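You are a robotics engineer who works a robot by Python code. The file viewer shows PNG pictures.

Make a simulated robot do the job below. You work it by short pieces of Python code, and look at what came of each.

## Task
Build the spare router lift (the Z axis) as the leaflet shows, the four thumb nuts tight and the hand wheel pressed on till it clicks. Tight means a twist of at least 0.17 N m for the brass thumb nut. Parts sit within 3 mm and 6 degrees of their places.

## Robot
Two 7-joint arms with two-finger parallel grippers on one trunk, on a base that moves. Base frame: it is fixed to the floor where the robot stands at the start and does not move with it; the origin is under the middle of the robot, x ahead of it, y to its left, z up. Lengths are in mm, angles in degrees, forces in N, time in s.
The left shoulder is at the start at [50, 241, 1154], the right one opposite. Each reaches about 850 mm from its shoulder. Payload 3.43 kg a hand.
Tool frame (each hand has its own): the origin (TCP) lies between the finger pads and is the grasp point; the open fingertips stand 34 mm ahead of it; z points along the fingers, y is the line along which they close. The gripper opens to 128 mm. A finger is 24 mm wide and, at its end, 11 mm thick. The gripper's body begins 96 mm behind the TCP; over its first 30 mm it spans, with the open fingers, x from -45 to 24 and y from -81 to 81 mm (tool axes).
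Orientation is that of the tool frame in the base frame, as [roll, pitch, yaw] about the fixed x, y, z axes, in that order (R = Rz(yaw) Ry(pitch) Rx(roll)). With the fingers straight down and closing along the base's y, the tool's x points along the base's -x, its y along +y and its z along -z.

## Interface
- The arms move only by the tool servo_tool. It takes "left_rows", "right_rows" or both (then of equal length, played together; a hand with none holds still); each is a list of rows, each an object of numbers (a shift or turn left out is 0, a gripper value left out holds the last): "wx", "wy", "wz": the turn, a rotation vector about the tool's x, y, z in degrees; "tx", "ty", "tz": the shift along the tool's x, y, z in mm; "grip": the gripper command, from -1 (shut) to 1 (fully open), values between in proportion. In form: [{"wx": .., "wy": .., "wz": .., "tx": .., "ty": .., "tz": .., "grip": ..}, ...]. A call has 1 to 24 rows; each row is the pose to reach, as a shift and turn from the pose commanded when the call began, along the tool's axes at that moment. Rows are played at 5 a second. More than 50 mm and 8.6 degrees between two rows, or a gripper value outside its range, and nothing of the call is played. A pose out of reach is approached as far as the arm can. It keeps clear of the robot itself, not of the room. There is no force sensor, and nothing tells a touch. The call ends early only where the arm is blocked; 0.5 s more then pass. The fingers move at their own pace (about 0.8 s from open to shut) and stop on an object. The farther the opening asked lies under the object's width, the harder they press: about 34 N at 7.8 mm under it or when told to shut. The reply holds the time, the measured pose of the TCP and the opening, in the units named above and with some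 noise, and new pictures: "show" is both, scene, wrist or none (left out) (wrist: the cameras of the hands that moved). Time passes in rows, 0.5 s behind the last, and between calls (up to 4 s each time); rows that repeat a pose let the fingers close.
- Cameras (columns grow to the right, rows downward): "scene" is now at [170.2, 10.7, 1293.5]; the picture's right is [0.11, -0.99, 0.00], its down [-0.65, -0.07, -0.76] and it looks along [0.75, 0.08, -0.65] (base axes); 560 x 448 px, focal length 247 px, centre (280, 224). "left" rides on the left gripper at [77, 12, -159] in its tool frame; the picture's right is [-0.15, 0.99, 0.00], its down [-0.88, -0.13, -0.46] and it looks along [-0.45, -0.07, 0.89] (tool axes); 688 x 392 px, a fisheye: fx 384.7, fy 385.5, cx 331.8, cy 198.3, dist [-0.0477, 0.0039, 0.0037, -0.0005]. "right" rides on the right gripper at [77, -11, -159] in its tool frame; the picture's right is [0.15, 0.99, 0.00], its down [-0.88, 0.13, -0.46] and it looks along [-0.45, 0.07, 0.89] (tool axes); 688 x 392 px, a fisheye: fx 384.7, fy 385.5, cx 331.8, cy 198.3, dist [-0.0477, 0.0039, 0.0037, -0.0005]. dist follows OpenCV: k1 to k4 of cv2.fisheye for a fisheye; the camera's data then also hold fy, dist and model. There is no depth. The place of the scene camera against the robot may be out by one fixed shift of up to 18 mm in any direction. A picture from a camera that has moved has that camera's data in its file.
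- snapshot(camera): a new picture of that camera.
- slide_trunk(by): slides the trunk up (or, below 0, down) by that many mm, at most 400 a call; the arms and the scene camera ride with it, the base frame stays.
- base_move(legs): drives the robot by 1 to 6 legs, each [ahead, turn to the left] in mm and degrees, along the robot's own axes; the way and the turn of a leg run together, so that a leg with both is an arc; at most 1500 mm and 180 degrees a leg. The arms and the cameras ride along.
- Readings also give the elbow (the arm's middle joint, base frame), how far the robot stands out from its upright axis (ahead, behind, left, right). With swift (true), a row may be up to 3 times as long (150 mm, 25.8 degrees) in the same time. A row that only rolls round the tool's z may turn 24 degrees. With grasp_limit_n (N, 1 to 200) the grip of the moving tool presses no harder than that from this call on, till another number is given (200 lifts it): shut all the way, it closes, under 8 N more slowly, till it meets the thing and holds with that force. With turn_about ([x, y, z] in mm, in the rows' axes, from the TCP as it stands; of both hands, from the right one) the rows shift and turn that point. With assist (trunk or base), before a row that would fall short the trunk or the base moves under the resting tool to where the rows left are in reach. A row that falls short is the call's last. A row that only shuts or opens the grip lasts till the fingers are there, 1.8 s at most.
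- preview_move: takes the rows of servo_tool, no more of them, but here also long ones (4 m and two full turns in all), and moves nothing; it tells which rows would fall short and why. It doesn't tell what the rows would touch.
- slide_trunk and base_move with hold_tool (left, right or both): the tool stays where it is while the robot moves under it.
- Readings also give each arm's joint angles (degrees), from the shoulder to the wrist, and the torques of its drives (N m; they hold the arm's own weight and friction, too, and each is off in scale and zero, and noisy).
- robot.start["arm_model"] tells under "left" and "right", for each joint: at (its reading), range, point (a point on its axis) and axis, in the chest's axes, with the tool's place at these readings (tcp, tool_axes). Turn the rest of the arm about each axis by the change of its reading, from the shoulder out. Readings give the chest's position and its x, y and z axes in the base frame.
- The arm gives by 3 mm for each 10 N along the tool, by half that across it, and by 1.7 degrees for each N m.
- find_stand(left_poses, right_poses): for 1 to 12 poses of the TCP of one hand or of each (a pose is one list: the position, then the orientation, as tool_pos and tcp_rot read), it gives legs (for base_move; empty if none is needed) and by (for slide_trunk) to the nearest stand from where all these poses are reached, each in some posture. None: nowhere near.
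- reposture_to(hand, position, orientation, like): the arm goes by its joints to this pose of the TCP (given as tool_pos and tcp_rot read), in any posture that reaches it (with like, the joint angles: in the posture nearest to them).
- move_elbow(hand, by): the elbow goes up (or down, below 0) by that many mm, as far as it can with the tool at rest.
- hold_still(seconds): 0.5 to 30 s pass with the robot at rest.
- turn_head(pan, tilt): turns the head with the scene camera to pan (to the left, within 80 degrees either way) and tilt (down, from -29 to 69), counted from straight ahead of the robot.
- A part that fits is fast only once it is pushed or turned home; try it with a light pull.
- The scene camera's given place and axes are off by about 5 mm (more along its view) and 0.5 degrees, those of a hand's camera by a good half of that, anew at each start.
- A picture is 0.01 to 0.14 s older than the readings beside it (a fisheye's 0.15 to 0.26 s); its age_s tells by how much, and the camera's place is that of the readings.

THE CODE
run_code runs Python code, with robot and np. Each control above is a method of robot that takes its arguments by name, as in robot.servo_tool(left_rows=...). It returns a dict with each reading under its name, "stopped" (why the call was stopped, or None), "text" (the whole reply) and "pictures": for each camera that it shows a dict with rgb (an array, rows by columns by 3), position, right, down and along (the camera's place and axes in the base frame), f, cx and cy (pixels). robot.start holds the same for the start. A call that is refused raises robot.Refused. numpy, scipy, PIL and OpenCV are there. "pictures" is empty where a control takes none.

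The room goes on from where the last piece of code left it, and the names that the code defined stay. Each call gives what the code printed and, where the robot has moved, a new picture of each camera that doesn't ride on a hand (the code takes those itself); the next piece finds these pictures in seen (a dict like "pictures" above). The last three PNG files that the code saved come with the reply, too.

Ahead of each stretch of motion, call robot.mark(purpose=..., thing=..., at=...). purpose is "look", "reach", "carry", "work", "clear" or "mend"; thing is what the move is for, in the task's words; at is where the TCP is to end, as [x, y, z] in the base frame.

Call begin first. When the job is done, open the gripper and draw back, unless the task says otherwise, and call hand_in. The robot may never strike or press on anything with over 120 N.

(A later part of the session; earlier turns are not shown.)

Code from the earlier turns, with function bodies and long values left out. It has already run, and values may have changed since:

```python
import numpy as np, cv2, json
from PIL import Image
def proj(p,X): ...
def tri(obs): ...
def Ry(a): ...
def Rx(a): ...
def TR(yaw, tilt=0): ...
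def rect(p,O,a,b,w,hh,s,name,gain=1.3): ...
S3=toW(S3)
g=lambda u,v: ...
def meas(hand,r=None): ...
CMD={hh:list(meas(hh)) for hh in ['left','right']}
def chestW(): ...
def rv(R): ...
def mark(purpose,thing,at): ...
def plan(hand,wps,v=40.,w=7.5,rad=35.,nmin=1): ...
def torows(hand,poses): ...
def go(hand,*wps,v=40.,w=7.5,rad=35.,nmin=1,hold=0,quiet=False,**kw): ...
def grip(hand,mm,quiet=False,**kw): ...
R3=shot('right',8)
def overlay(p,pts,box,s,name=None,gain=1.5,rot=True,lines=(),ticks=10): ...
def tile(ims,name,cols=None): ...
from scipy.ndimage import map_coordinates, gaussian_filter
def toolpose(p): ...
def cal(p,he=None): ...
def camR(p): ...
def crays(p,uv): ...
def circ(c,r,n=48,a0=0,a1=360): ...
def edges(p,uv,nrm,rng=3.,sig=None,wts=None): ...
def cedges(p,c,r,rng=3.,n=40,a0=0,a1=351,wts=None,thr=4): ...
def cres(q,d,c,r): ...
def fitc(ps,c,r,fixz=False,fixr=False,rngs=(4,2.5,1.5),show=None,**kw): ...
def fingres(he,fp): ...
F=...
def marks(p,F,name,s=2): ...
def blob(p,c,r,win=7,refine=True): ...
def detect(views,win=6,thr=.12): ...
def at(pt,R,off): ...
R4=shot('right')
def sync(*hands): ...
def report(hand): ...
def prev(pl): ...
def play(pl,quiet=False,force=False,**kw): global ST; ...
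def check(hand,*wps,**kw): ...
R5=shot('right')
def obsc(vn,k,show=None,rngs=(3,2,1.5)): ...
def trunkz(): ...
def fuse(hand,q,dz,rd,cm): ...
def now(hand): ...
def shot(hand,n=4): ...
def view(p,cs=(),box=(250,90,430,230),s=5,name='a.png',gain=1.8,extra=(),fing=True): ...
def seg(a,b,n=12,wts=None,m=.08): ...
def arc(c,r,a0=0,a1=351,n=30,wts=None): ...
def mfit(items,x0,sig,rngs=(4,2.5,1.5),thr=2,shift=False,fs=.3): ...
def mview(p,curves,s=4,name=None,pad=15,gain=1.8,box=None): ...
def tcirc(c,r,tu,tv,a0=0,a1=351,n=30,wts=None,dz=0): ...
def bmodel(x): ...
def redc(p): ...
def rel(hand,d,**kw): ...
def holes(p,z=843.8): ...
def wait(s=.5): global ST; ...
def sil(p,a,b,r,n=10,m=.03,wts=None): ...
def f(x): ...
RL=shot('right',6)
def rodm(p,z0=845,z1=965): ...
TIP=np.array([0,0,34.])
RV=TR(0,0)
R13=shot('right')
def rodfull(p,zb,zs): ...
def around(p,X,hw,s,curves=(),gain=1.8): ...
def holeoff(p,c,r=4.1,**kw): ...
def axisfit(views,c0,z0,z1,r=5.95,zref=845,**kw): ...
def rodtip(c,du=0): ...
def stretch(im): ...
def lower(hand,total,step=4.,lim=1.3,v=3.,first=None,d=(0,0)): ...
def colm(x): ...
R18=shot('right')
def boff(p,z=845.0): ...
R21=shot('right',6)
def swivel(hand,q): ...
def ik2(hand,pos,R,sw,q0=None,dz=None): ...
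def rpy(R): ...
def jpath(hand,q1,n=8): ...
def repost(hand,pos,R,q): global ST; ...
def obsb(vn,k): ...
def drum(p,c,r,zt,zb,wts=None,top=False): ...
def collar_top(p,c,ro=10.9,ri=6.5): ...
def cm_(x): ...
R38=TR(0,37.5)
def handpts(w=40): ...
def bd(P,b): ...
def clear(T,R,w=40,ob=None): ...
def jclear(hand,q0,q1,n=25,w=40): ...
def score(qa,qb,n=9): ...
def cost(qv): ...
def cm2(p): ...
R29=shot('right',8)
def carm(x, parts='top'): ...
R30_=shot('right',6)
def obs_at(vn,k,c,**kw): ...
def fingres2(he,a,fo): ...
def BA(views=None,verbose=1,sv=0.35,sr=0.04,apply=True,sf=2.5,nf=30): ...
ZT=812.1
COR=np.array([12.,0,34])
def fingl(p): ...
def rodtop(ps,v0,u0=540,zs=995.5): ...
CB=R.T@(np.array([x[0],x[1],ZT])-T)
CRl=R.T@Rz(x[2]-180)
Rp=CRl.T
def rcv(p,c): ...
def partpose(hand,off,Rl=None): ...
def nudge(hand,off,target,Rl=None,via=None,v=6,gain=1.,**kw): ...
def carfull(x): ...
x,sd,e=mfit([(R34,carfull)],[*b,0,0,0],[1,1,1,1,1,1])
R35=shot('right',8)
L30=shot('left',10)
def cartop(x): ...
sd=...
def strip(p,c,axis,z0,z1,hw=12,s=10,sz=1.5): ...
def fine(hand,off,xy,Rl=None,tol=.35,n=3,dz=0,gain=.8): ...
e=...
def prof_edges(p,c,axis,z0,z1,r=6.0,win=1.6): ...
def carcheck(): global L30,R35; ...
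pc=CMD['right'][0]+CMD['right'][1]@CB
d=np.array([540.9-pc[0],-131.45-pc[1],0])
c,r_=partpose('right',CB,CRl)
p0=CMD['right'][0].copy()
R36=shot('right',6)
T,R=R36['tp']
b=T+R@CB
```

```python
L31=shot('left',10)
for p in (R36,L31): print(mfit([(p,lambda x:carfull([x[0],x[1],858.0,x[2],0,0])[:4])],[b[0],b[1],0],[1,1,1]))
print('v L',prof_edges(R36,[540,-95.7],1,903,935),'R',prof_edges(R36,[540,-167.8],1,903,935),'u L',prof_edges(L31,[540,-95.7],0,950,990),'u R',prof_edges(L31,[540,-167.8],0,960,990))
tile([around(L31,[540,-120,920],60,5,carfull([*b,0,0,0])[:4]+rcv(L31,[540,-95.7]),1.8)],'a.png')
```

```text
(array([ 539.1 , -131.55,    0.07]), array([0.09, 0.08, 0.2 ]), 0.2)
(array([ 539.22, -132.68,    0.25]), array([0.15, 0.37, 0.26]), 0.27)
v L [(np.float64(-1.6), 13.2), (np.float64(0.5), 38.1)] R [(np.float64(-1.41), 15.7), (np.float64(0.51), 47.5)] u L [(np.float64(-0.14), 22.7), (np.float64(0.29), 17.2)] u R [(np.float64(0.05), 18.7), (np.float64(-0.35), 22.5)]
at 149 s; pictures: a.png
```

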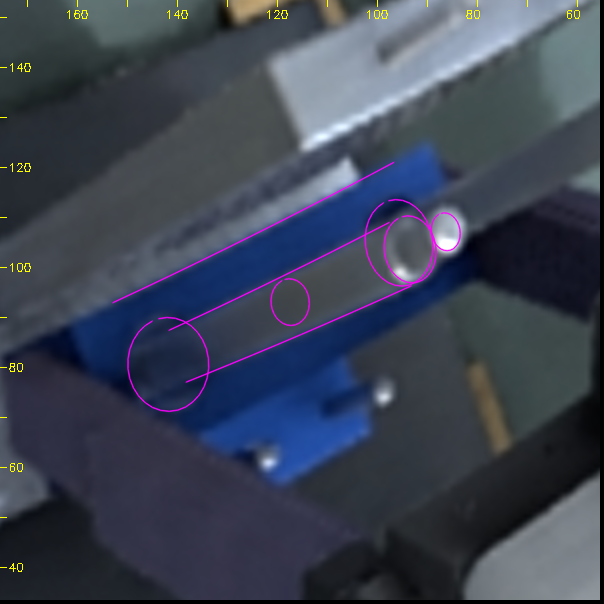

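```python
p0=CMD['right'][0].copy()
go('right',(p0+[.7,.2,2.2],),nmin=2,quiet=True);print(partpose('right',CB,CRl))
mark('clear','blue carriage',[490,-200,960])
grip('right',124,quiet=True)
Rr=CMD['right'][1];p0=CMD['right'][0].copy()
go('right',(p0+[-45,0,62],Rr,124),v=30);wait()
R37=shot('right',6);L32=shot('left',8)
def carm2(x): return carfull([x[0],x[1],858.0,x[2],0,0])
for p,k in ((R37,6),(L32,4)): print(mfit([(p,lambda x:carm2(x)[:k])],[540,-131.7,0],[1,1,1]))
print('v L',prof_edges(R37,[540,-95.7],1,903,945),'R',prof_edges(R37,[540,-167.8],1,903,945))
bu2=tri([(cal(R3),687-1008/2,391-331/2),(cal(S3),*g(1169,444))]);print(bu2,F['bush1'])
mview(R37,carm2([540,-131.7,0]),2.5,'a.png',box=(170,10,490,310),gain=1.8);
```

```text
(array([ 539.3 , -130.77,  858.28]), array([-0.05, -0.12,  0.06]))
right t151.7 pos [ 484.   -132.65  966.56] err [-1.04 -1.3   0.59] rot [-0.03  0.28  0.15] w 123.4 q [91, 17, -104, 133, -125, 93, -62] elb [479, -404, 1231]
(array([ 540.01, -131.43,   -0.15]), array([0.1 , 0.08, 0.2 ]), 0.16)
(array([ 539.92, -131.63,   -0.52]), array([0.17, 0.35, 0.32]), 0.34)
v L [(np.float64(-1.6), 17.0), (np.float64(-0.55), 15.1)] R [(np.float64(-0.44), 12.4), (np.float64(-0.16), 38.1)]
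(array([ 724.28, -529.5 ,  843.31]), [array([-0.2, -0.6]), array([-0.2, -0.3])]) [np.float64(584.0596448798001), np.float64(-388.8781925773753), np.float64(848.1741447097659), 5.5]
at 152 s; pictures: scene, a.png
```

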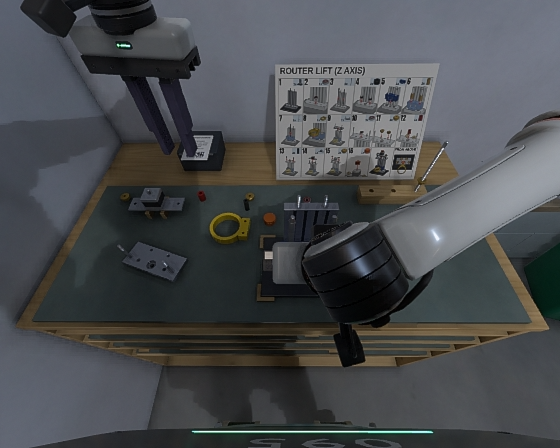

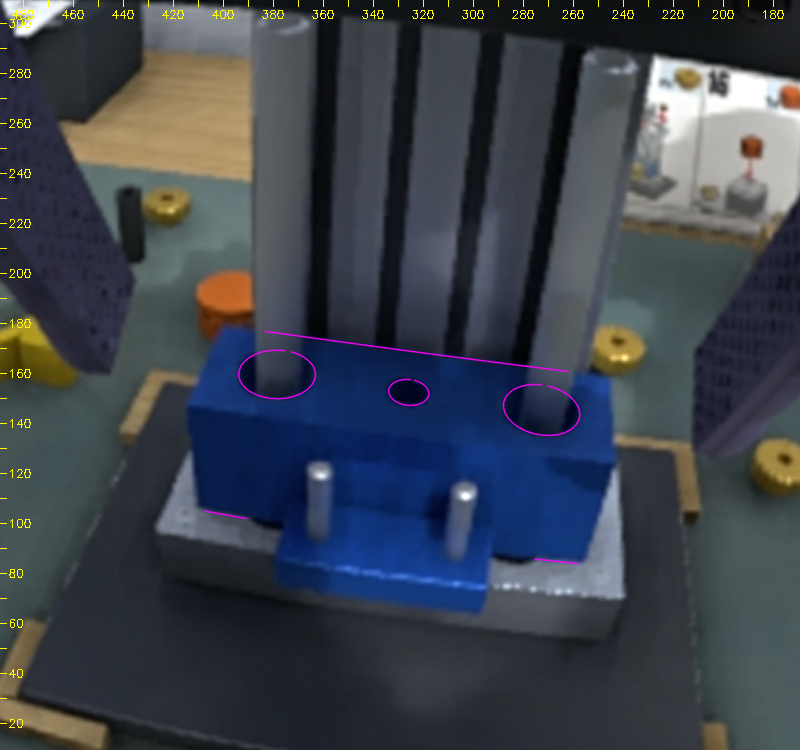

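```python
bu=np.array([584.1,-388.9,848.2]);R30=TR(0,30)
t=at([bu[0]-3,bu[1],bu[2]-13],R30,COR);mark('reach','brass bushing',t)
go('right',([490,-260,965],R30,70),(t+[-12,0,62],R30,36),(t+[0,0,30],R30,36),rad=30);wait()
R38=shot('right')
def bushm(p,zt,zb): return lambda x:drum(p,x,x[2],zt,zb,top=True)+[arc([x[0],x[1],zt],x[3])]
x,sd,e=mfit([(R38,bushm(R38,848.2,ZT))],[*bu[:2],10,6.3],[2,2,.5,.5]);print(x,sd,e)
tile([around(R38,bu-[0,0,15],50,4,bushm(R38,848.2,ZT)(x))],'a.png')
```

```text
Traceback (most recent call last):
  File "code98", line 4, in <module>
    go('right',([490,-260,965],R30,70),(t+[-12,0,62],R30,36),(t+[0,0,30],R30,36),rad=30);wait()
    ~~^^^^^^^^^^^^^^^^^^^^^^^^^^^^^^^^^^^^^^^^^^^^^^^^^^^^^^^^^^^^^^^^^^^^^^^^^^^^^^^^^^
  File "code11", line 66, in go
    ps=plan(hand,wps,v,w,rad,nmin);play({hand:ps+[ps[-1]]*hold},quiet,**kw)
                                   ~~~~^^^^^^^^^^^^^^^^^^^^^^^^^^^^^^^^^^^^
  File "code19", line 17, in play
    if 'every row is in reach' not in t: raise RuntimeError('not played: '+t)
                                         ^^^^^^^^^^^^^^^^^^^^^^^^^^^^^^^^^^^^
RuntimeError: not played: right hand would fall short: row 4, 5 (row 4: joint 4 at its end (1 is at the shoulder); short by 15.0 mm and 0.0 degrees; another posture of the arm reaches the last pose; with assist the robot looks for a place from which the rows are in reach)
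at 152 s; pictures: scene
```

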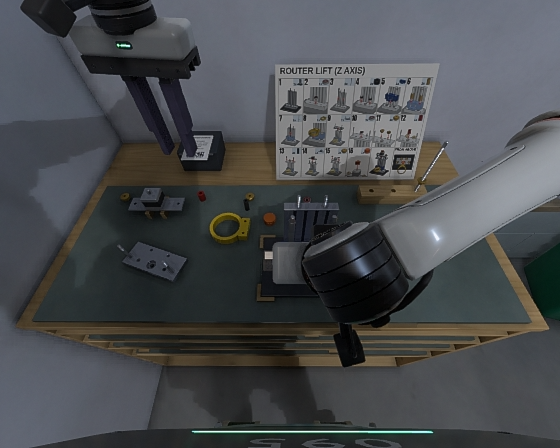

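```python
go('right',([494,-205,962],R30,50),([540,-295,945],R30,36),(t+[-6,-6,55],R30,36),(t+[0,0,30],R30,36),rad=30);wait()
R38=shot('right')
def bushm(p,zt,zb): return lambda x:drum(p,x,x[2],zt,zb,top=True)+[arc([x[0],x[1],zt],x[3])]
x,sd,e=mfit([(R38,bushm(R38,848.2,ZT))],[*bu[:2],10,6.3],[2,2,.5,.5]);print(x,sd,e)
tile([around(R38,bu-[0,0,15],50,4,bushm(R38,848.2,ZT)(x))],'a.png')
```

```text
right t154.5 pos [ 573.25 -389.14  899.75] err [-1.24 -0.24 -0.9 ] rot [0.24 0.3  0.23] w 36.2 q [93, 70, -120, 126, -137, 55, -106] elb [301, -617, 1224]
[ 584.13 -388.68   10.47    6.18] [0.07 0.05 0.06 0.07] 0.11
at 155 s; pictures: scene, a.png
```

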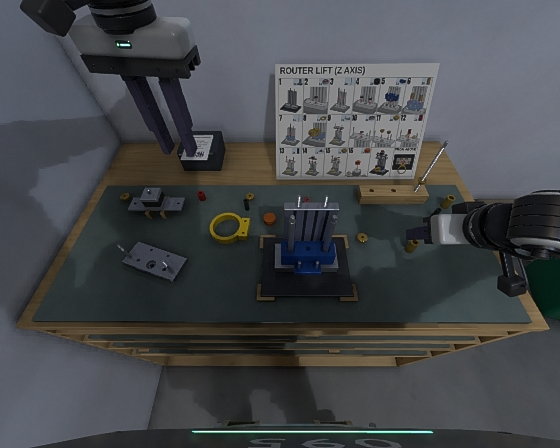

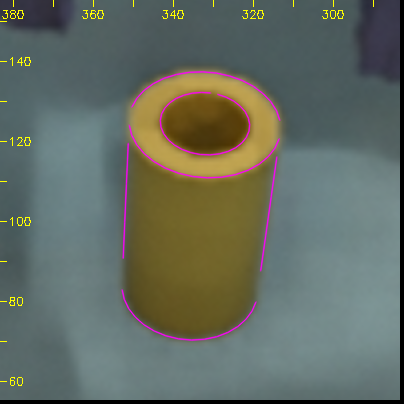

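```python
def pick_round(hand,c,zc,R,ahead,w_open,w_grip,force=200,v=16):
    """fingertip corner goes to height zc, 'ahead' mm before the centre c"""
    fw=-R[:,0].copy();fw[2]=0;fw/=np.linalg.norm(fw)
    T,Rn=now(hand);e=T-CMD[hand][0]
    t=at(np.array([c[0],c[1],zc])-ahead*fw,R,COR)-e
    go(hand,(t,R,w_open),v=v,quiet=True);grip(hand,w_grip,grasp_limit_n=force)
pick_round('right',x[:2],848.2-15,R30,3,30,0,force=12);wait()
R39=shot('right');T,R=R39['tp']
x,sd,e=mfit([(R39,lambda x:[arc([x[0],x[1],848.2],6.25),arc([x[0],x[1],848.2],10.3,120,240,12),arc([x[0],x[1],ZT],10.3,110,250,12)])],x[:2],[2,2]);print(x,e)
CB=R.T@(np.array([x[0],x[1],ZT])-T);print(CB)
t=at([540.6,-95.6,1007.5+14],R30,CB);p0=CMD['right'][0].copy()
mark('carry','brass bushing',t)
go('right',(p0+[0,0,60],),([545,-290,1040],),(t+[-10,-130,22],),(t+[0,0,20],),(t,),rad=25);wait()
R40=shot('right',6);L33=shot('left',8);T,R=R40['tp'];b=T+R@CB;print(b)
def bush3(p,H=36.1):
    def m(x):
        Rm=Ry(x[3])@Rx(-x[4]);c=np.array(x[:3])
        return [tcirc(x,6.25,x[3],x[4],dz=H),tcirc(x,10.3,x[3],x[4],120,240,12,dz=H),tcirc(x,10.3,x[3],x[4],105,255,14)]+sil(p,c,c+Rm[:,2]*(H-17),10.3,8,.05)
    return m
x,sd,e=mfit([(R40,bush3(R40))],[*b,0,0],[1,1,.3,3,3]);print(x,sd,e)
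print('v',prof_edges(R40,[540,-95.7],1,960,988),'u',prof_edges(L33,[540,-95.7],0,955,988))
tile([around(R40,b+[0,0,5],65,4,bush3(R40)(x)+rcv(R40,[540,-95.7])),around(L33,b,45,5.8,[arc(b,10.2)]+rcv(L33,[540,-95.7]))],'a.png')
```

```text
right t157.6 pos [ 574.92 -387.94  869.62] err [-0.92  0.31  0.15] rot [0.2  0.23 0.22] w 20.6 q [88, 68, -120, 123, -142, 53, -102] elb [312, -612, 1213]
[ 584.6  -387.47] 0.13
[20.15  0.23 54.73]
right t161.3 pos [ 529.72  -95.81 1078.34] err [-0.96  0.02 -0.64] rot [0.01 0.25 0.05] w 20.4 q [113, 14, -98, 120, -101, 85, -73] elb [455, -386, 1346]
[ 539.22  -96.   1020.85]
[ 539.01  -96.18 1020.96    0.15    0.49] [0.36 0.11 0.34 0.34 0.23] 0.17
v [(np.float64(-0.29), 42.7), (np.float64(-0.26), 13.8)] u [(np.float64(0.26), 17.0), (np.float64(-0.01), 14.1)]
at 162 s; pictures: scene, a.png
```

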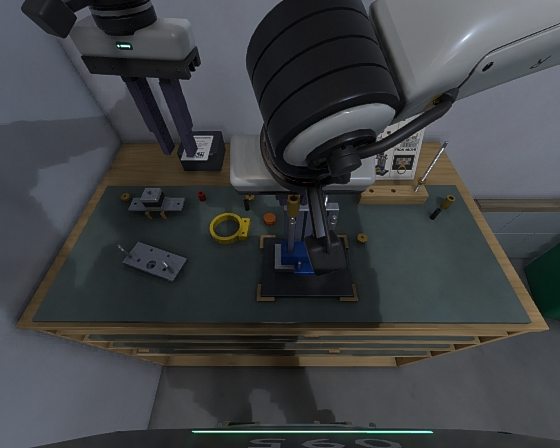

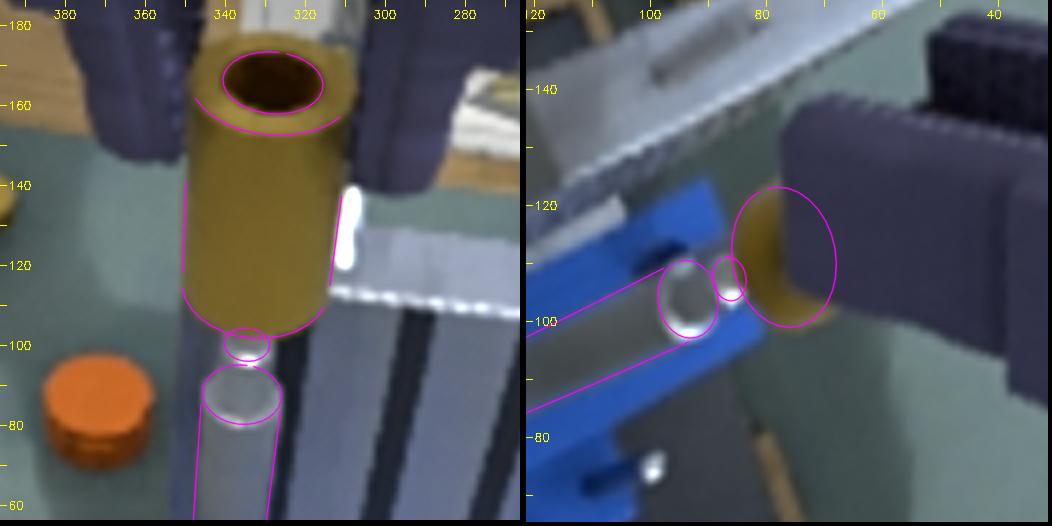

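```python
p0=CMD['right'][0].copy()
go('right',(p0+[.9,.1,-16],),(p0+[.9,.1,-34],),v=6,rad=3,grasp_limit_n=6);wait()
R41=shot('right',6);T,R=R41['tp'];b=T+R@CB;print(b)
x,sd,e=mfit([(R41,bush3(R41))],[*b,0,0],[1,1,3,3,3]);print(x,sd,e)
tile([around(R41,b+[0,0,15],65,3,bush3(R41)([*b,0,0])+rcv(R41,[540,-95.7]))],'a.png')
```

```text
right t163.8 pos [ 531.5   -96.27 1045.09] err [-0.09 -0.54  0.11] rot [0.05 0.22 0.1 ] w 20.2 q [110, 13, -102, 121, -106, 83, -70] elb [465, -378, 1328]
[541.16 -96.   987.58]
[541.33 -96.02 987.38   0.15   0.29] [0.5  0.11 0.52 0.38 0.23] 0.15
at 164 s; pictures: scene, a.png
```

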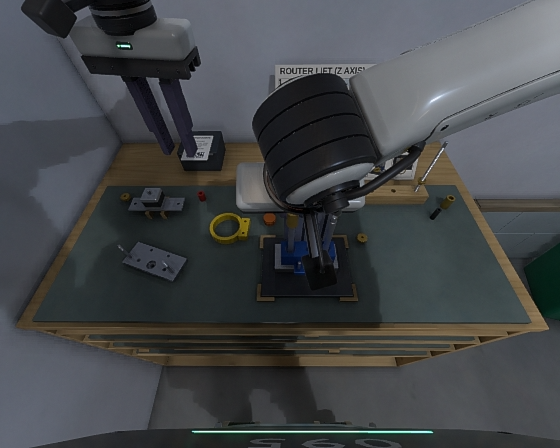

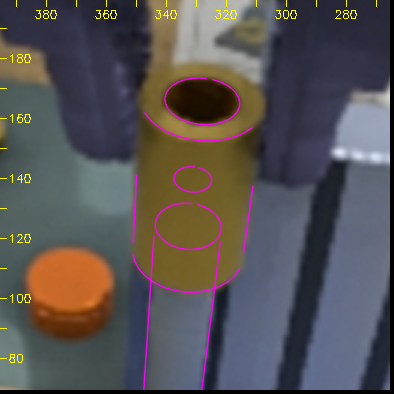

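```python
p0=CMD['right'][0].copy()
go('right',(p0+[-.9,.2,-15],),(p0+[-.9,.2,-80],),v=16,rad=5,quiet=True);c,_=partpose('right',CB);print(c)
d=np.clip(np.array([540.05,-95.6])-c[:2],-1,1)*.7
p0=CMD['right'][0].copy()
go('right',(p0+[d[0],d[1],-5],),(p0+[d[0],d[1],879.5-c[2]],),v=6,rad=2);wait()
R42=shot('right',6);T,R=R42['tp'];b=T+R@CB;print(b,'corner',T+R@COR)
x,sd,e=mfit([(R42,lambda x:[arc(x,6.25),arc(x,10.3,120,240,12)])],[b[0],b[1],b[2]+36.1],[.5,1,10],rngs=(5,3,1.5));print(x,e)
tile([around(R42,b+[0,0,25],65,3,bush3(R42)([*b,0,0])+[arc([540,-95.5,898.2],10.4)])],'a.png')
```

```text
[539.43 -95.89 907.17]
right t167.9 pos [530.45 -95.44 937.56] err [-0.67 -0.12  0.26] rot [0.05 0.2  0.09] w 20.2 q [98, 9, -114, 119, -123, 78, -62] elb [483, -362, 1264]
[540.14 -95.15 880.04] corner [536.91 -95.39 902.08]
[540.1  -94.35 916.08] 0.14
at 168 s; pictures: scene, a.png
```

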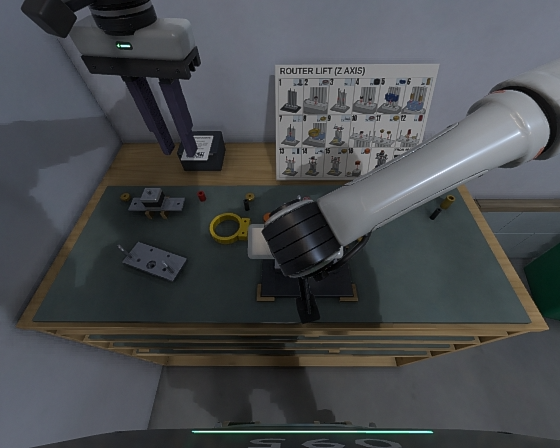

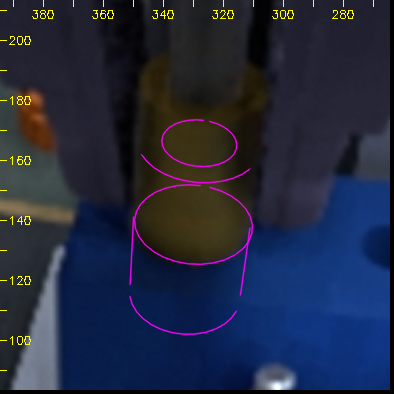

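```python
R42=shot('right',16);L34=shot('left',12)
print('carR',mfit([(R42,lambda x:carm2(x)[2:4]+carm2(x)[4:])],[540,-131.5,0],[1,1,1]))
x,sd,e=mfit([(R42,lambda x:[arc([x[0],x[1],x[2]+36.1],10.3,120,240,12),arc(x,10.3,110,250,14)]+sil(R42,x,np.array(x)+[0,0,12],10.3,6))],[540,-95.3,897.5],[.5,1,3],rngs=(3,2,1.5),thr=1);print(x,sd,e)
bb=[540,-95.3,898.2]
tile([stretch(around(R42,[540,-95.5,912],42,6,[],1.5)),around(R42,[540,-95.5,912],42,6,[arc(x,10.3),arc([x[0],x[1],x[2]+36.1],10.3)],3),stretch(around(L34,[540,-95.5,905],25,10,[],1.5))],'a.png')
```

```text
carR (array([ 540.25, -130.83,   -0.18]), array([0.09, 0.08, 0.15]), 0.22)
[539.83 -94.85 897.99] [0.66 0.13 0.68] 0.16
at 168 s; pictures: a.png
```

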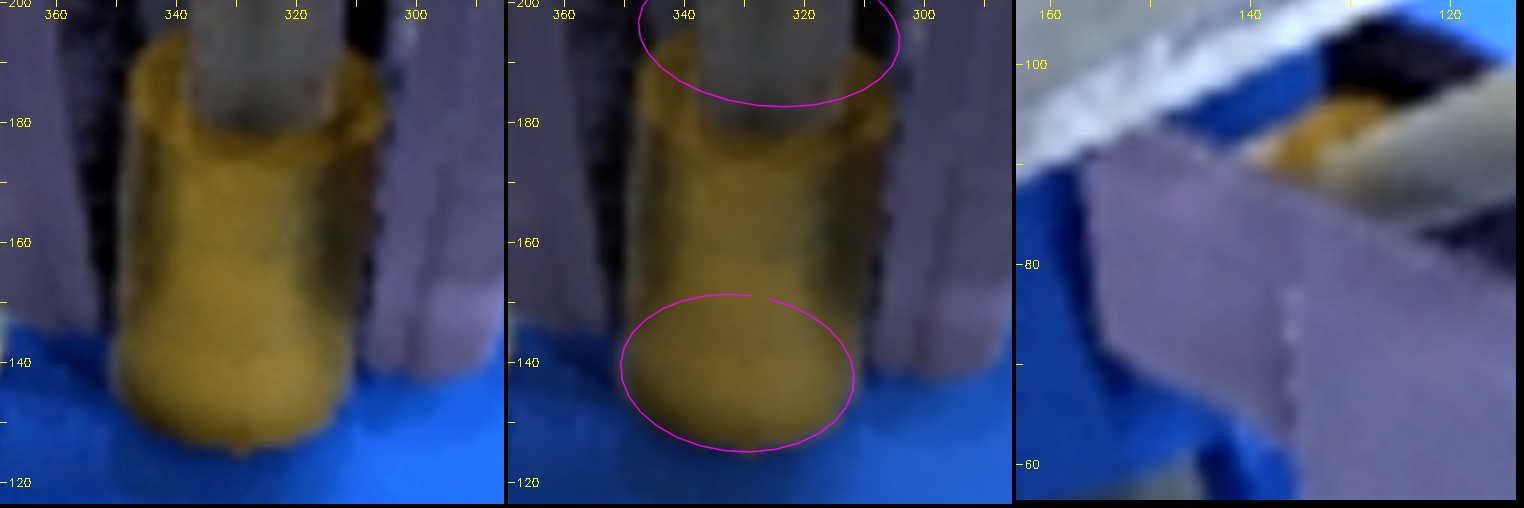

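```python
mark('clear','brass bushing',CMD['right'][0])
grip('right',27,grasp_limit_n=200);wait()
R43=shot('right',8)
tile([stretch(around(R43,[540,-95.5,912],48,5,[],1.5))],'a.png')
```

```text
right t169.2 pos [530.58 -94.97 937.27] err [-0.54  0.35 -0.03] rot [0.01 0.23 0.08] w 26.3 q [98, 9, -114, 119, -122, 78, -62] elb [483, -359, 1267]
at 170 s; pictures: scene, a.png
```

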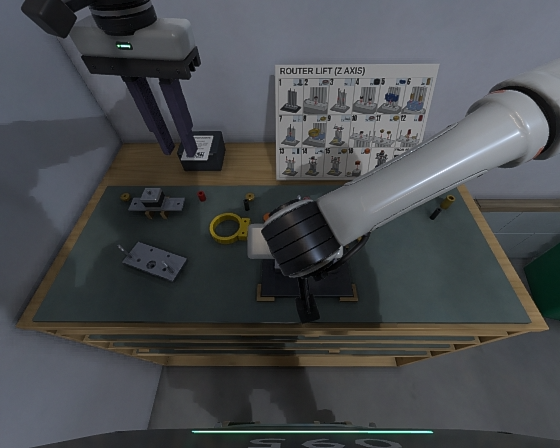

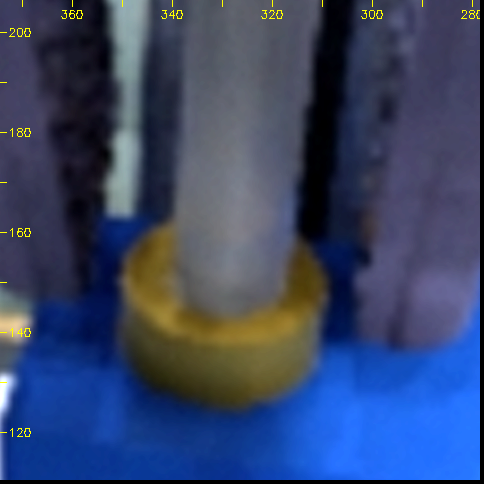

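```python
x,sd,e=mfit([(R43,lambda x:[arc(x[:3],10.2,100,260,16),arc([x[0],x[1],898.2],10.4,115,245,14)])],[540,-95,907],[1,1,5],rngs=(3,2,1.5),thr=1);print(x,sd,e)
ims=[]
for p in (R29,R21,R3):
    for k in ('carA','carB'):
        c=np.array(F[k][:3]);im=around(p,c,15,8,[],6);im2=around(p,c,15,8,[arc(c-[0,0,28],6.8),arc(c-[0,0,28],10.4)],6);ims+=[im,im2]
tile(ims[:8],'a.png',4)
```

```text
[539.3  -94.64 906.54] [0.18 0.17 0.32] 0.15
at 170 s; pictures: a.png
```

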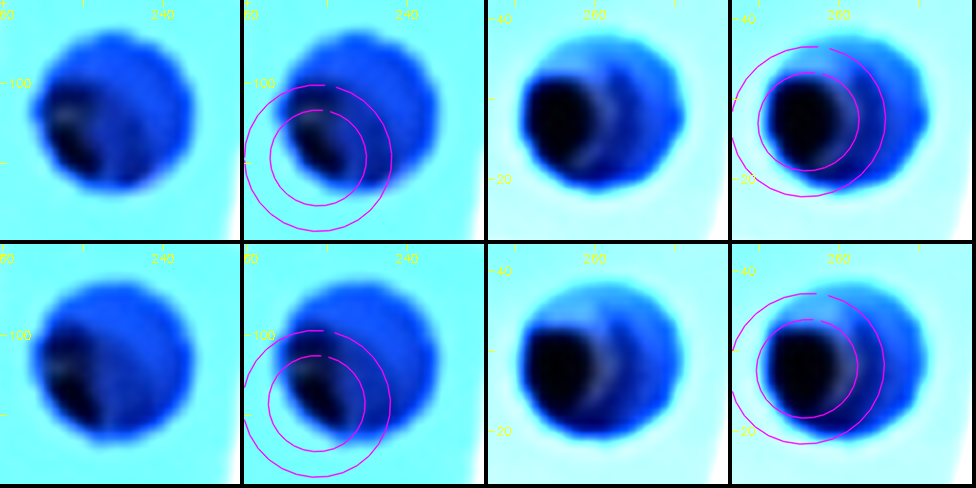

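```python
b2o=tri([(cal(R3),687-1008/2,391-331/2),(cal(R30_),687-229/2,391-368/2),(cal(R4),687-1133/2,391-328/2)]);print(b2o)
sp1=tri([(cal(R30_),687-250/2,391-450/2),(cal(R4),687-1086/2,391-358/2),(cal(R5),687-1153/2,391-269/2)]);print('spacer',sp1)
bu=np.array([b2o[0][0],b2o[0][1],848.2])
t=at([bu[0]-3,bu[1],bu[2]-15],R30,COR)
mark('reach','second brass bushing',t)
p0=CMD['right'][0].copy()
go('right',(p0+[-40,0,35],R30,30),([494,-205,972],R30,34),([560,-310,965],R30,34),(t+[-12,8,62],R30,34),(t+[0,0,48],),(t+[0,0,30],),rad=25);wait()
R44=shot('right')
x,sd,e=mfit([(R44,bushm(R44,848.2,ZT))],[*bu[:2],10.3,6.3],[3,3,.2,.2],rngs=(5,3,1.5));print(x,sd,e)
tile([around(R44,bu-[0,0,15],70,3,bushm(R44,848.2,ZT)(x))],'a.png')
```

```text
(array([ 721.31, -527.97,  846.92]), [array([-0.1, -0.9]), array([ 1.7, -0.4]), array([-0.5,  0.2])])
spacer (array([ 678.04, -479.18,  849.46]), [array([ 0.5, -0.3]), array([ 0.2, -0.3]), array([-0.5,  0.2])])
right t173.6 pos [ 710.66 -528.27  897.16] err [-1.04 -0.29 -1.49] rot [ 0.03  0.07 -0.07] w 33.5 q [94, 63, -120, 84, -102, 37, -150] elb [331, -599, 1232]
[ 719.59 -526.85   10.44    6.11] [0.07 0.06 0.06 0.07] 0.12
at 174 s; pictures: scene, a.png
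```

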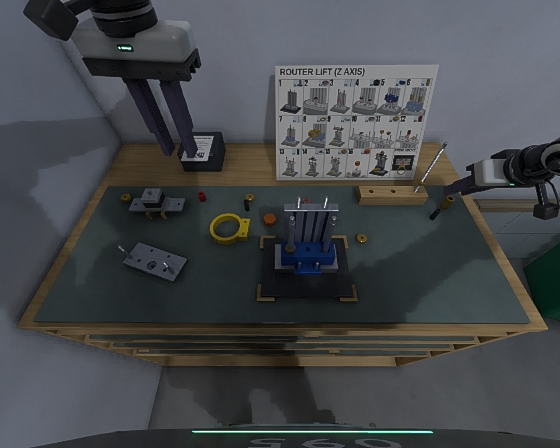

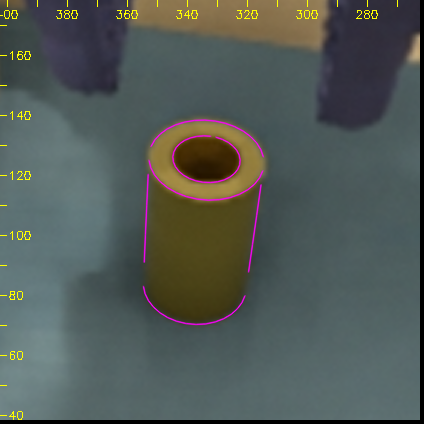

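```python
pick_round('right',x[:2],848.2-15,R30,3,30,0,force=12);wait()
R45=shot('right');T,R=R45['tp']
x,sd,e=mfit([(R45,lambda x:[arc([x[0],x[1],848.2],6.25),arc([x[0],x[1],848.2],10.3,120,240,12),arc([x[0],x[1],ZT],10.3,110,250,12)])],x[:2],[2,2]);print(x,e)
CB=R.T@(np.array([x[0],x[1],ZT])-T);print(CB)
t=at([541,-167.6,1007.5+14],R30,CB);p0=CMD['right'][0].copy()
mark('carry','second brass bushing',t)
go('right',(p0+[0,0,25],),(p0+[-15,0,75],),([570,-350,1060],),(t+[0,-70,22],),(t+[0,0,20],),(t,),rad=25);wait()
R46=shot('right',6);L35=shot('left',8);T,R=R46['tp'];b=T+R@CB;print(b)
x,sd,e=mfit([(R46,bush3(R46))],[*b,0,0],[1,1,.3,3,3]);print(x,sd,e)
print('v',prof_edges(R46,[540,-167.8],1,960,988),'u',prof_edges(L35,[540,-167.8],0,955,988))
tile([around(R46,b+[0,0,5],65,4,bush3(R46)(x)+rcv(R46,[540,-167.8])),around(L35,b,45,5.8,[arc(b,10.2)]+rcv(L35,[540,-167.8]))],'a.png')
```

```text
right t176.9 pos [ 710.27 -528.5   869.47] err [-0.83 -1.66 -0.68] rot [ 0.04  0.06 -0.15] w 19.3 q [90, 62, -120, 82, -103, 33, -148] elb [342, -594, 1220]
[ 719.82 -528.37] 0.13
[20.46  0.3  54.48]
right t181.0 pos [ 530.42 -168.33 1079.9 ] err [-1.07 -0.43  0.99] rot [-0.03  0.02 -0.1 ] w 19.3 q [119, 28, -104, 130, -101, 80, -76] elb [427, -458, 1362]
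[ 539.75 -168.35 1022.57]
[ 539.67 -168.27 1022.54    0.03   -0.18] [0.32 0.11 0.31 0.33 0.25] 0.21
v [(np.float64(0.26), 4.0), (np.float64(0.04), 20.1)] u [(np.float64(0.4), 10.3), (np.float64(-0.4), 13.4)]
at 182 s; pictures: scene, a.png
```

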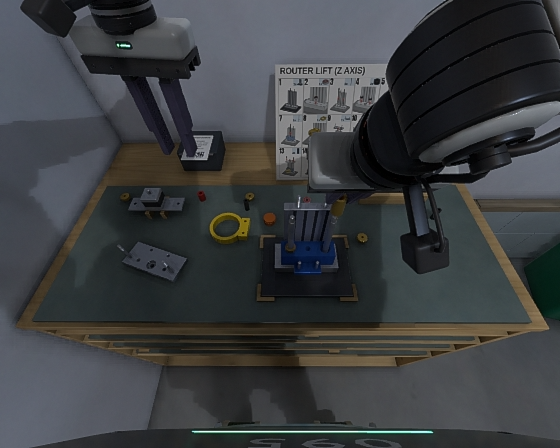

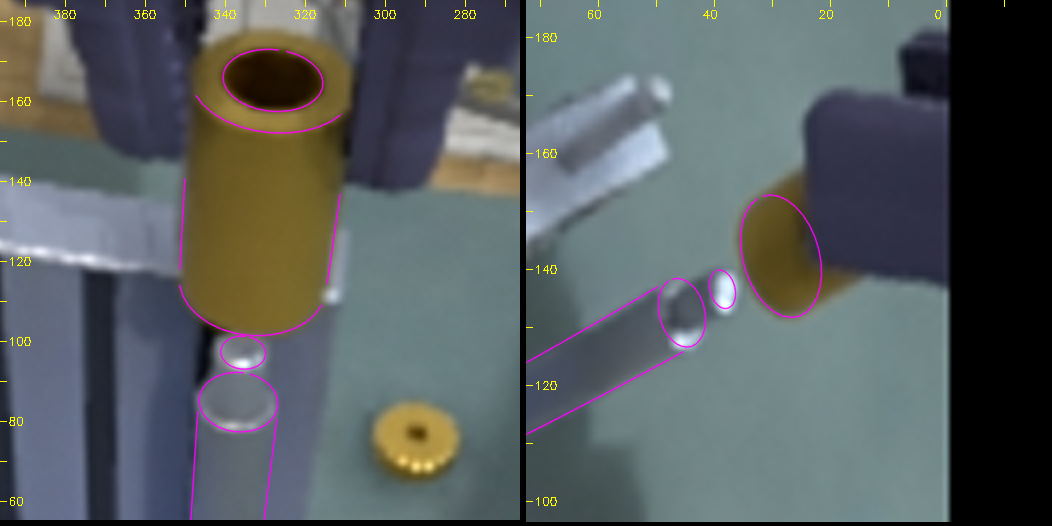

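```python
p0=CMD['right'][0].copy()
go('right',(p0+[.1,.55,-16],),(p0+[.1,.55,-36],),v=6,rad=3,grasp_limit_n=6);wait()
R47=shot('right',6);T,R=R47['tp'];b=T+R@CB;print(b)
x,sd,e=mfit([(R47,bush3(R47))],[*b,0,0],[.5,1,5,3,3],rngs=(5,3,1.5));print(x,sd,e)
ims=[around(R47,b+[0,0,15],65,3,bush3(R47)([*b,0,0])+rcv(R47,[540,-167.8]))]
if abs(x[2]-b[2])<1.5 and abs(T[2]-CMD['right'][0][2])<2:
    d=np.clip(np.array([540.1,-167.5])-b[:2],-1,1)*.6;p0=CMD['right'][0].copy()
    go('right',(p0+[d[0],d[1],-15],),(p0+[d[0],d[1],-79],),v=16,rad=5,quiet=True);c,_=partpose('right',CB);print(c)
    d=np.clip(np.array([540.1,-167.4])-c[:2],-1,1)*.6;p0=CMD['right'][0].copy()
    go('right',(p0+[d[0],d[1],-5],),(p0+[d[0],d[1],882-c[2]],),v=6,rad=2);wait()
    R48=shot('right',6);T,R=R48['tp'];b=T+R@CB;print(b)
    ims.append(around(R48,b+[0,0,25],65,3,bush3(R48)([*b,0,0])+[arc([540,-167.5,898.2],10.4)],2.5))
tile(ims,'a.png')
```

```text
right t183.6 pos [ 531.04 -168.08 1042.67] err [-0.54 -0.73 -0.24] rot [0.02 0.12 0.01] w 19.4 q [114, 27, -108, 131, -108, 78, -73] elb [437, -453, 1342]
[ 540.43 -167.76  985.23]
[ 540.65 -167.6   984.93    0.19   -0.21] [0.44 0.11 0.48 0.37 0.23] 0.17
[ 540.37 -166.8   906.63]
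right t187.7 pos [ 530.31 -167.49  939.32] err [-0.92  0.07  0.04] rot [-0.02  0.1  -0.1 ] w 19.4 q [102, 22, -119, 129, -127, 75, -64] elb [466, -432, 1277]
[ 539.78 -167.19  881.92]
at 188 s; pictures: scene, a.png
```

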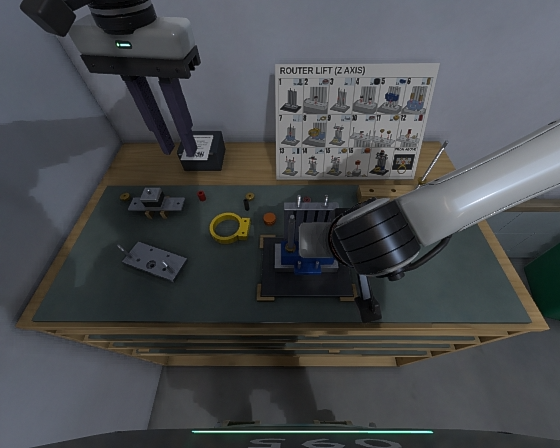

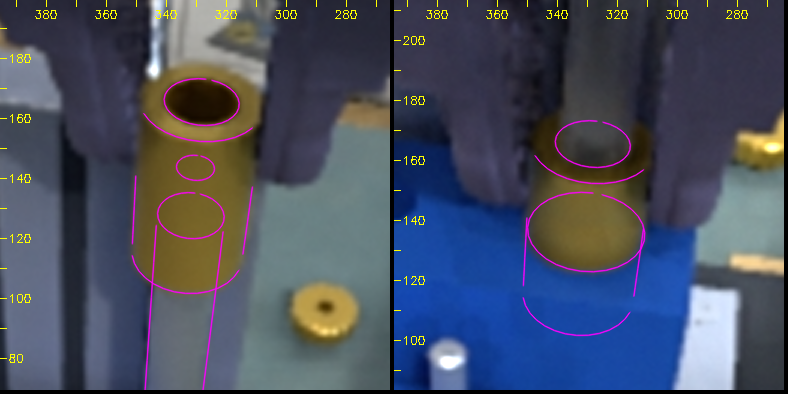

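```python
mark('clear','second brass bushing',[495,-175,975])
grip('right',27,grasp_limit_n=200,quiet=True)
p0=CMD['right'][0].copy()
go('right',(p0+[-36,0,38],R30,30),v=30);wait()
R49=shot('right',8)
for v0 in (-95.5,-167.5): print(mfit([(R49,lambda x:[arc(x[:3],10.2,100,260,16),arc([x[0],x[1],898.2],10.4,115,245,14)])],[540,v0,906.5],[1,1,5],rngs=(3,2,1.5),thr=1))
print(mfit([(R49,lambda x:carm2(x)[2:3]+carm2(x)[4:]+[seg([x[0]-18.1,x[1]-50,898.2],[x[0]-18.1,x[1]+50,898.2])])],[540,-131.5,0],[1,1,1]))
ims=[around(R49,[540,-132,895],110,2.2,[],2)]
for p,a in ((R30_,[1.,0,0]),(R44,[0,-1.,0]),(S3,[0,-1.,0]),(R13,[0,-1.,0])):
    a=np.array(a);ims.append(rect(cal(p),np.array([748.3,-442.6,930.])-a*25,a,np.array([0,0,-1.]),50,120,4,None,1.8))
H_=max(i.shape[0] for i in ims);Image.fromarray(np.concatenate([np.pad(i,((0,H_-i.shape[0]),(0,4),(0,0))) for i in ims],1)).save('a.png')
```

```text
right t190.1 pos [ 493.85 -168.41  976.87] err [-1.37 -0.85 -0.41] rot [0.1  0.02 0.02] w 29.7 q [106, 22, -115, 137, -121, 80, -60] elb [462, -432, 1302]
(array([539.17, -94.77, 906.21]), array([0.16, 0.14, 0.23]), 0.1)
(array([ 539.12, -166.71,  905.65]), array([0.16, 0.16, 0.42]), 0.14)
(array([ 539.59, -130.81,   -0.27]), array([0.14, 0.19, 0.19]), 0.16)
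at 191 s; pictures: scene, a.png
```

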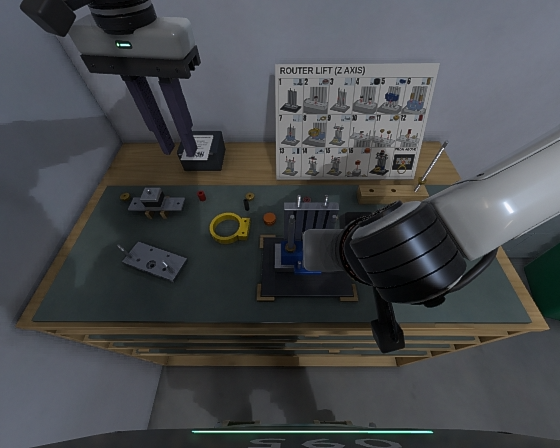

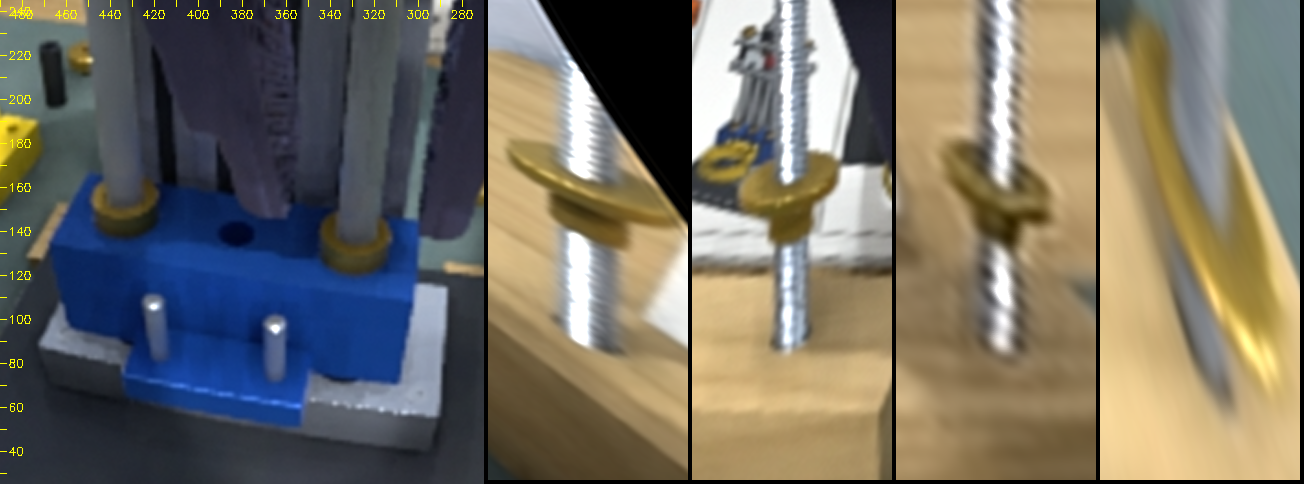

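```python
Rs=TR(-8,0);sc=np.array([748.3,-442.4,966.])
mark('reach','lead screw with its nut',at(sc,Rs,TIP))
go('right',([512,-240,1005],TR(0,22)),([620,-350,1060],TR(-4,10)),(at(sc+[0,0,68],Rs,TIP),Rs,28),(at(sc+[0,0,44],Rs,TIP),),rad=30);wait()
R50=shot('right',6);L36=shot('left',8)
def scm(p,z0,z1): return lambda x:sil(p,[x[0]+x[2]*(z0-885)/100,x[1]+x[3]*(z0-885)/100,z0],[x[0]+x[2]*(z1-885)/100,x[1]+x[3]*(z1-885)/100,z1],4,14)
def flm(x): return [arc([x[0],x[1],x[4]],11,60,300,24)]
it=[(R50,lambda x:scm(R50,915,990)(x)+flm(x)),(R44,lambda x:scm(R44,890,925)(x)+scm(R44,850,868)(x)),(R18,lambda x:scm(R18,905,990)(x)),(R13,lambda x:scm(R13,905,990)(x)),(RL,scm(RL,905,990)),(R30_,lambda x:scm(R30_,850,868)(x))]
x,sd,e=mfit(it,[*sc[:2],0,0,883],[3,3,2,2,3],shift=.3,rngs=(3,2,1.5));print(x,sd,e);SC=x
tp=np.array([x[0]+x[2]*1.15,x[1]+x[3]*1.15,1000.]);tile([mview(R50,it[0][1](x)+[arc(tp,4)],5,pad=25),mview(RL,it[4][1](x)+[arc(tp,4)],3,pad=25)],'a.png')
```

```text
right t193.6 pos [ 748.72 -441.85 1042.13] err [ 0.42  0.55 -1.87] rot [0.   0.29 0.18] w 27.5 q [102, 29, -111, 40, -72, 89, -164] elb [453, -466, 1279]
[ 748.66 -442.29   -0.08   -0.01  879.93] [0.36 0.25 0.35 0.18 2.32] 0.29
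at 194 s; pictures: scene, a.png
```

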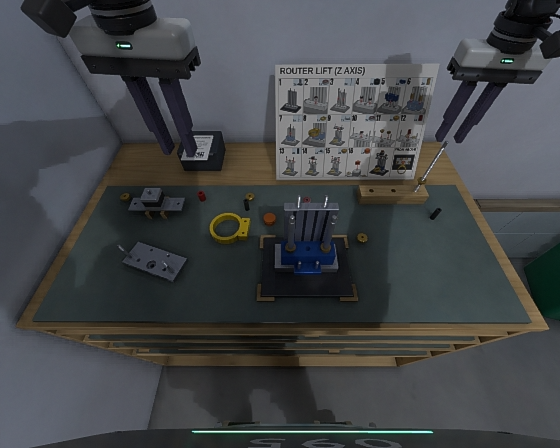

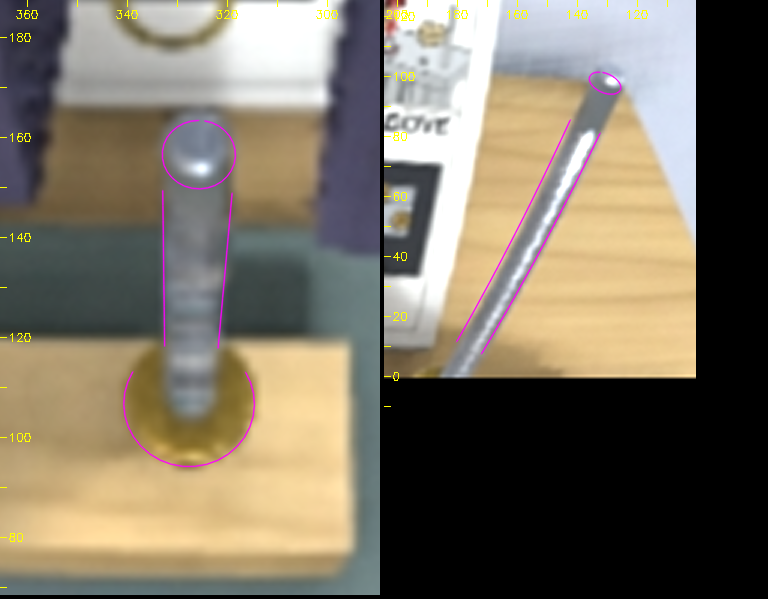

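```python
T,R=now('right');e=T-CMD['right'][0]
t=at([748.8,-442.3,964],Rs,TIP)-e
go('right',(t,Rs,20),v=22,quiet=True);R51=None;grip('right',0);wait()
R52=shot('right',6);T,R=R52['tp']
x,sd,e=mfit([(R52,lambda x:[arc([x[0],x[1],882],x[2],70,290,24)])],[748.7,-442.3,11],[3,3,.5],rngs=(3,2,1.5));print(x,e);FL0=R.T@(np.array([x[0],x[1],882])-T);rf=x[2]
SB=R.T@(np.array([x[0],x[1],812.5])-T);print(FL0,SB)
t=at([539.8,-131.4,912],RV,SB);p0=CMD['right'][0].copy()
mark('carry','lead screw with its nut',t)
go('right',(p0+[0,0,42],),(p0+[-10,0,70],),([560,-290,1112],TR(-3,0)),([500,-215,1118],RV),([500,-140,1118],),(t+[0,0,17],),(t,),rad=22);wait()
R53=shot('right',8);L37=shot('left',10);T,R=R53['tp'];b=T+R@SB;fl=T+R@FL0;print(b,fl)
x,sd,e=mfit([(R53,lambda x:[arc([x[0],x[1],fl[2]],rf,70,290,24)])],fl[:2],[3,3],rngs=(3,2,1.5));print('flange',x,e)
print('u L',prof_edges(L37,fl,0,fl[2]+15,fl[2]+60,r=4))
tile([around(R53,b,50,5,[],2),around(R53,b,50,5,[arc(b,3.5),arc(fl,rf),arc([539.8,-131.2,898.2],5.4)],2),around(L37,fl,35,7,[arc(fl,rf)]+sil(L37,b,b+[0,0,130],4))],'a.png')
```

```text
right t196.2 pos [ 748.08 -442.58  999.14] err [-0.35  0.71 -0.52] rot [-0.05  0.16  0.17] w 6.9 q [98, 30, -111, 42, -73, 84, -163] elb [450, -470, 1261]
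[ 749.06 -442.48   11.2 ] 0.26
[ -1.48   0.   117.02] [ -1.68   0.09 186.52]
right t200.4 pos [ 537.66 -131.87 1097.57] err [-0.45 -0.37 -0.95] rot [-0.12 -0.04  0.14] w 6.9 q [119, 19, -105, 99, -64, 82, -106] elb [440, -414, 1364]
[ 539.5  -132.18  911.01] [ 539.25 -132.13  980.51]
flange [ 539.18 -132.  ] 0.12
u L [(np.float64(-0.05), 6.9), (np.float64(-1.05), 27.4)]
at 201 s; pictures: scene, a.png
```

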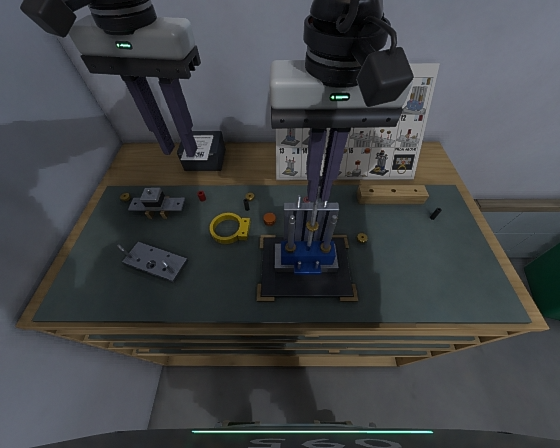

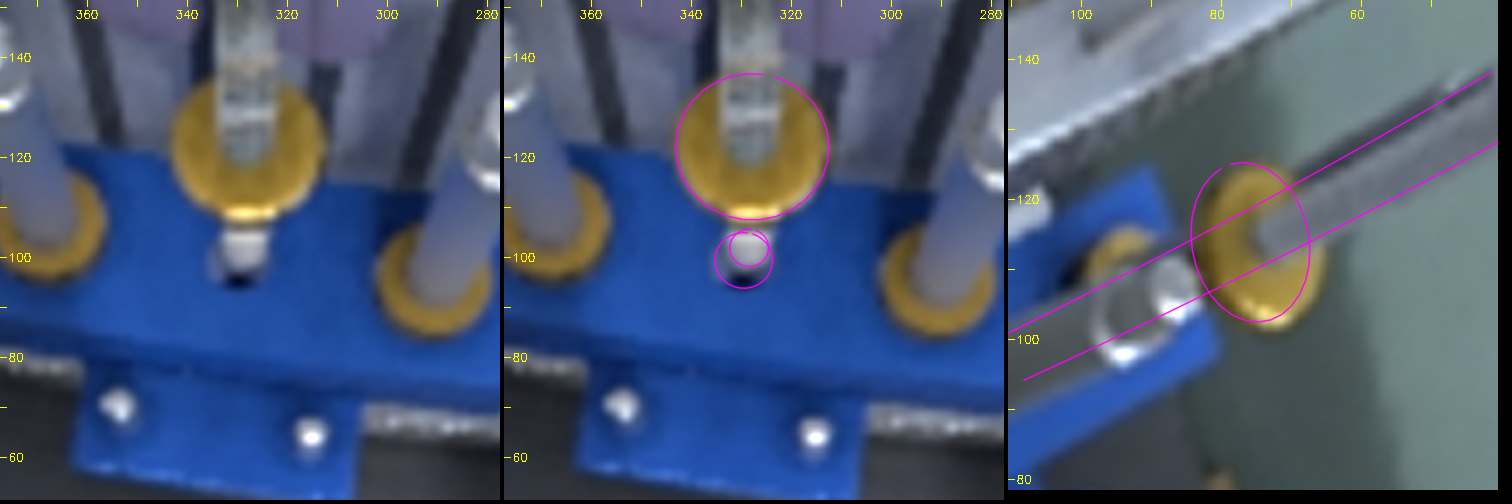

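```python
SB=SB+np.array([.6,0,0]);p0=CMD['right'][0].copy()
go('right',(p0+[.5,.6,-10],),(p0+[.5,.6,-56],),v=10,rad=3);c,_=partpose('right',SB);print(c)
d=np.clip(np.array([539.4,-131.6])-c[:2],-1,1)*.6
print(lower('right',33,step=7,first=12,v=4,d=d,lim=1.5));print(partpose('right',SB))
wait();R54=shot('right',6);L38=shot('left',8)
tile([around(R54,[540,-131.5,900],50,5,[arc([539.8,-131.2,901.5],11.2)],2),around(L38,[540,-131.5,900],35,7,[arc([539.8,-131.2,901.5],11.2)],2)],'a.png')
```

```text
right t202.7 pos [ 537.11 -130.79 1041.93] err [-1.5   0.1  -0.59] rot [-0.11 -0.06  0.21] w 6.9 q [115, 18, -109, 102, -69, 75, -104] elb [451, -411, 1350]
[ 538.39 -131.06  855.41]
down 12.0 z 1030.6 err [-1.05 -0.43  0.05] rot [-0.1  -0.04  0.19]
down 19.0 z 1023.5 err [-1.29 -0.23 -0.01] rot [-0.07 -0.13  0.08]
down 26.0 z 1016.4 err [-0.26 -0.33 -0.13] rot [-0.06  0.1   0.18]
down 33.0 z 1015.0 err [0.07 0.26 5.47] rot [-0.17  0.2   0.11]
True
(array([ 539.71, -131.41,  828.47]), None)
at 208 s; pictures: scene, a.png
```

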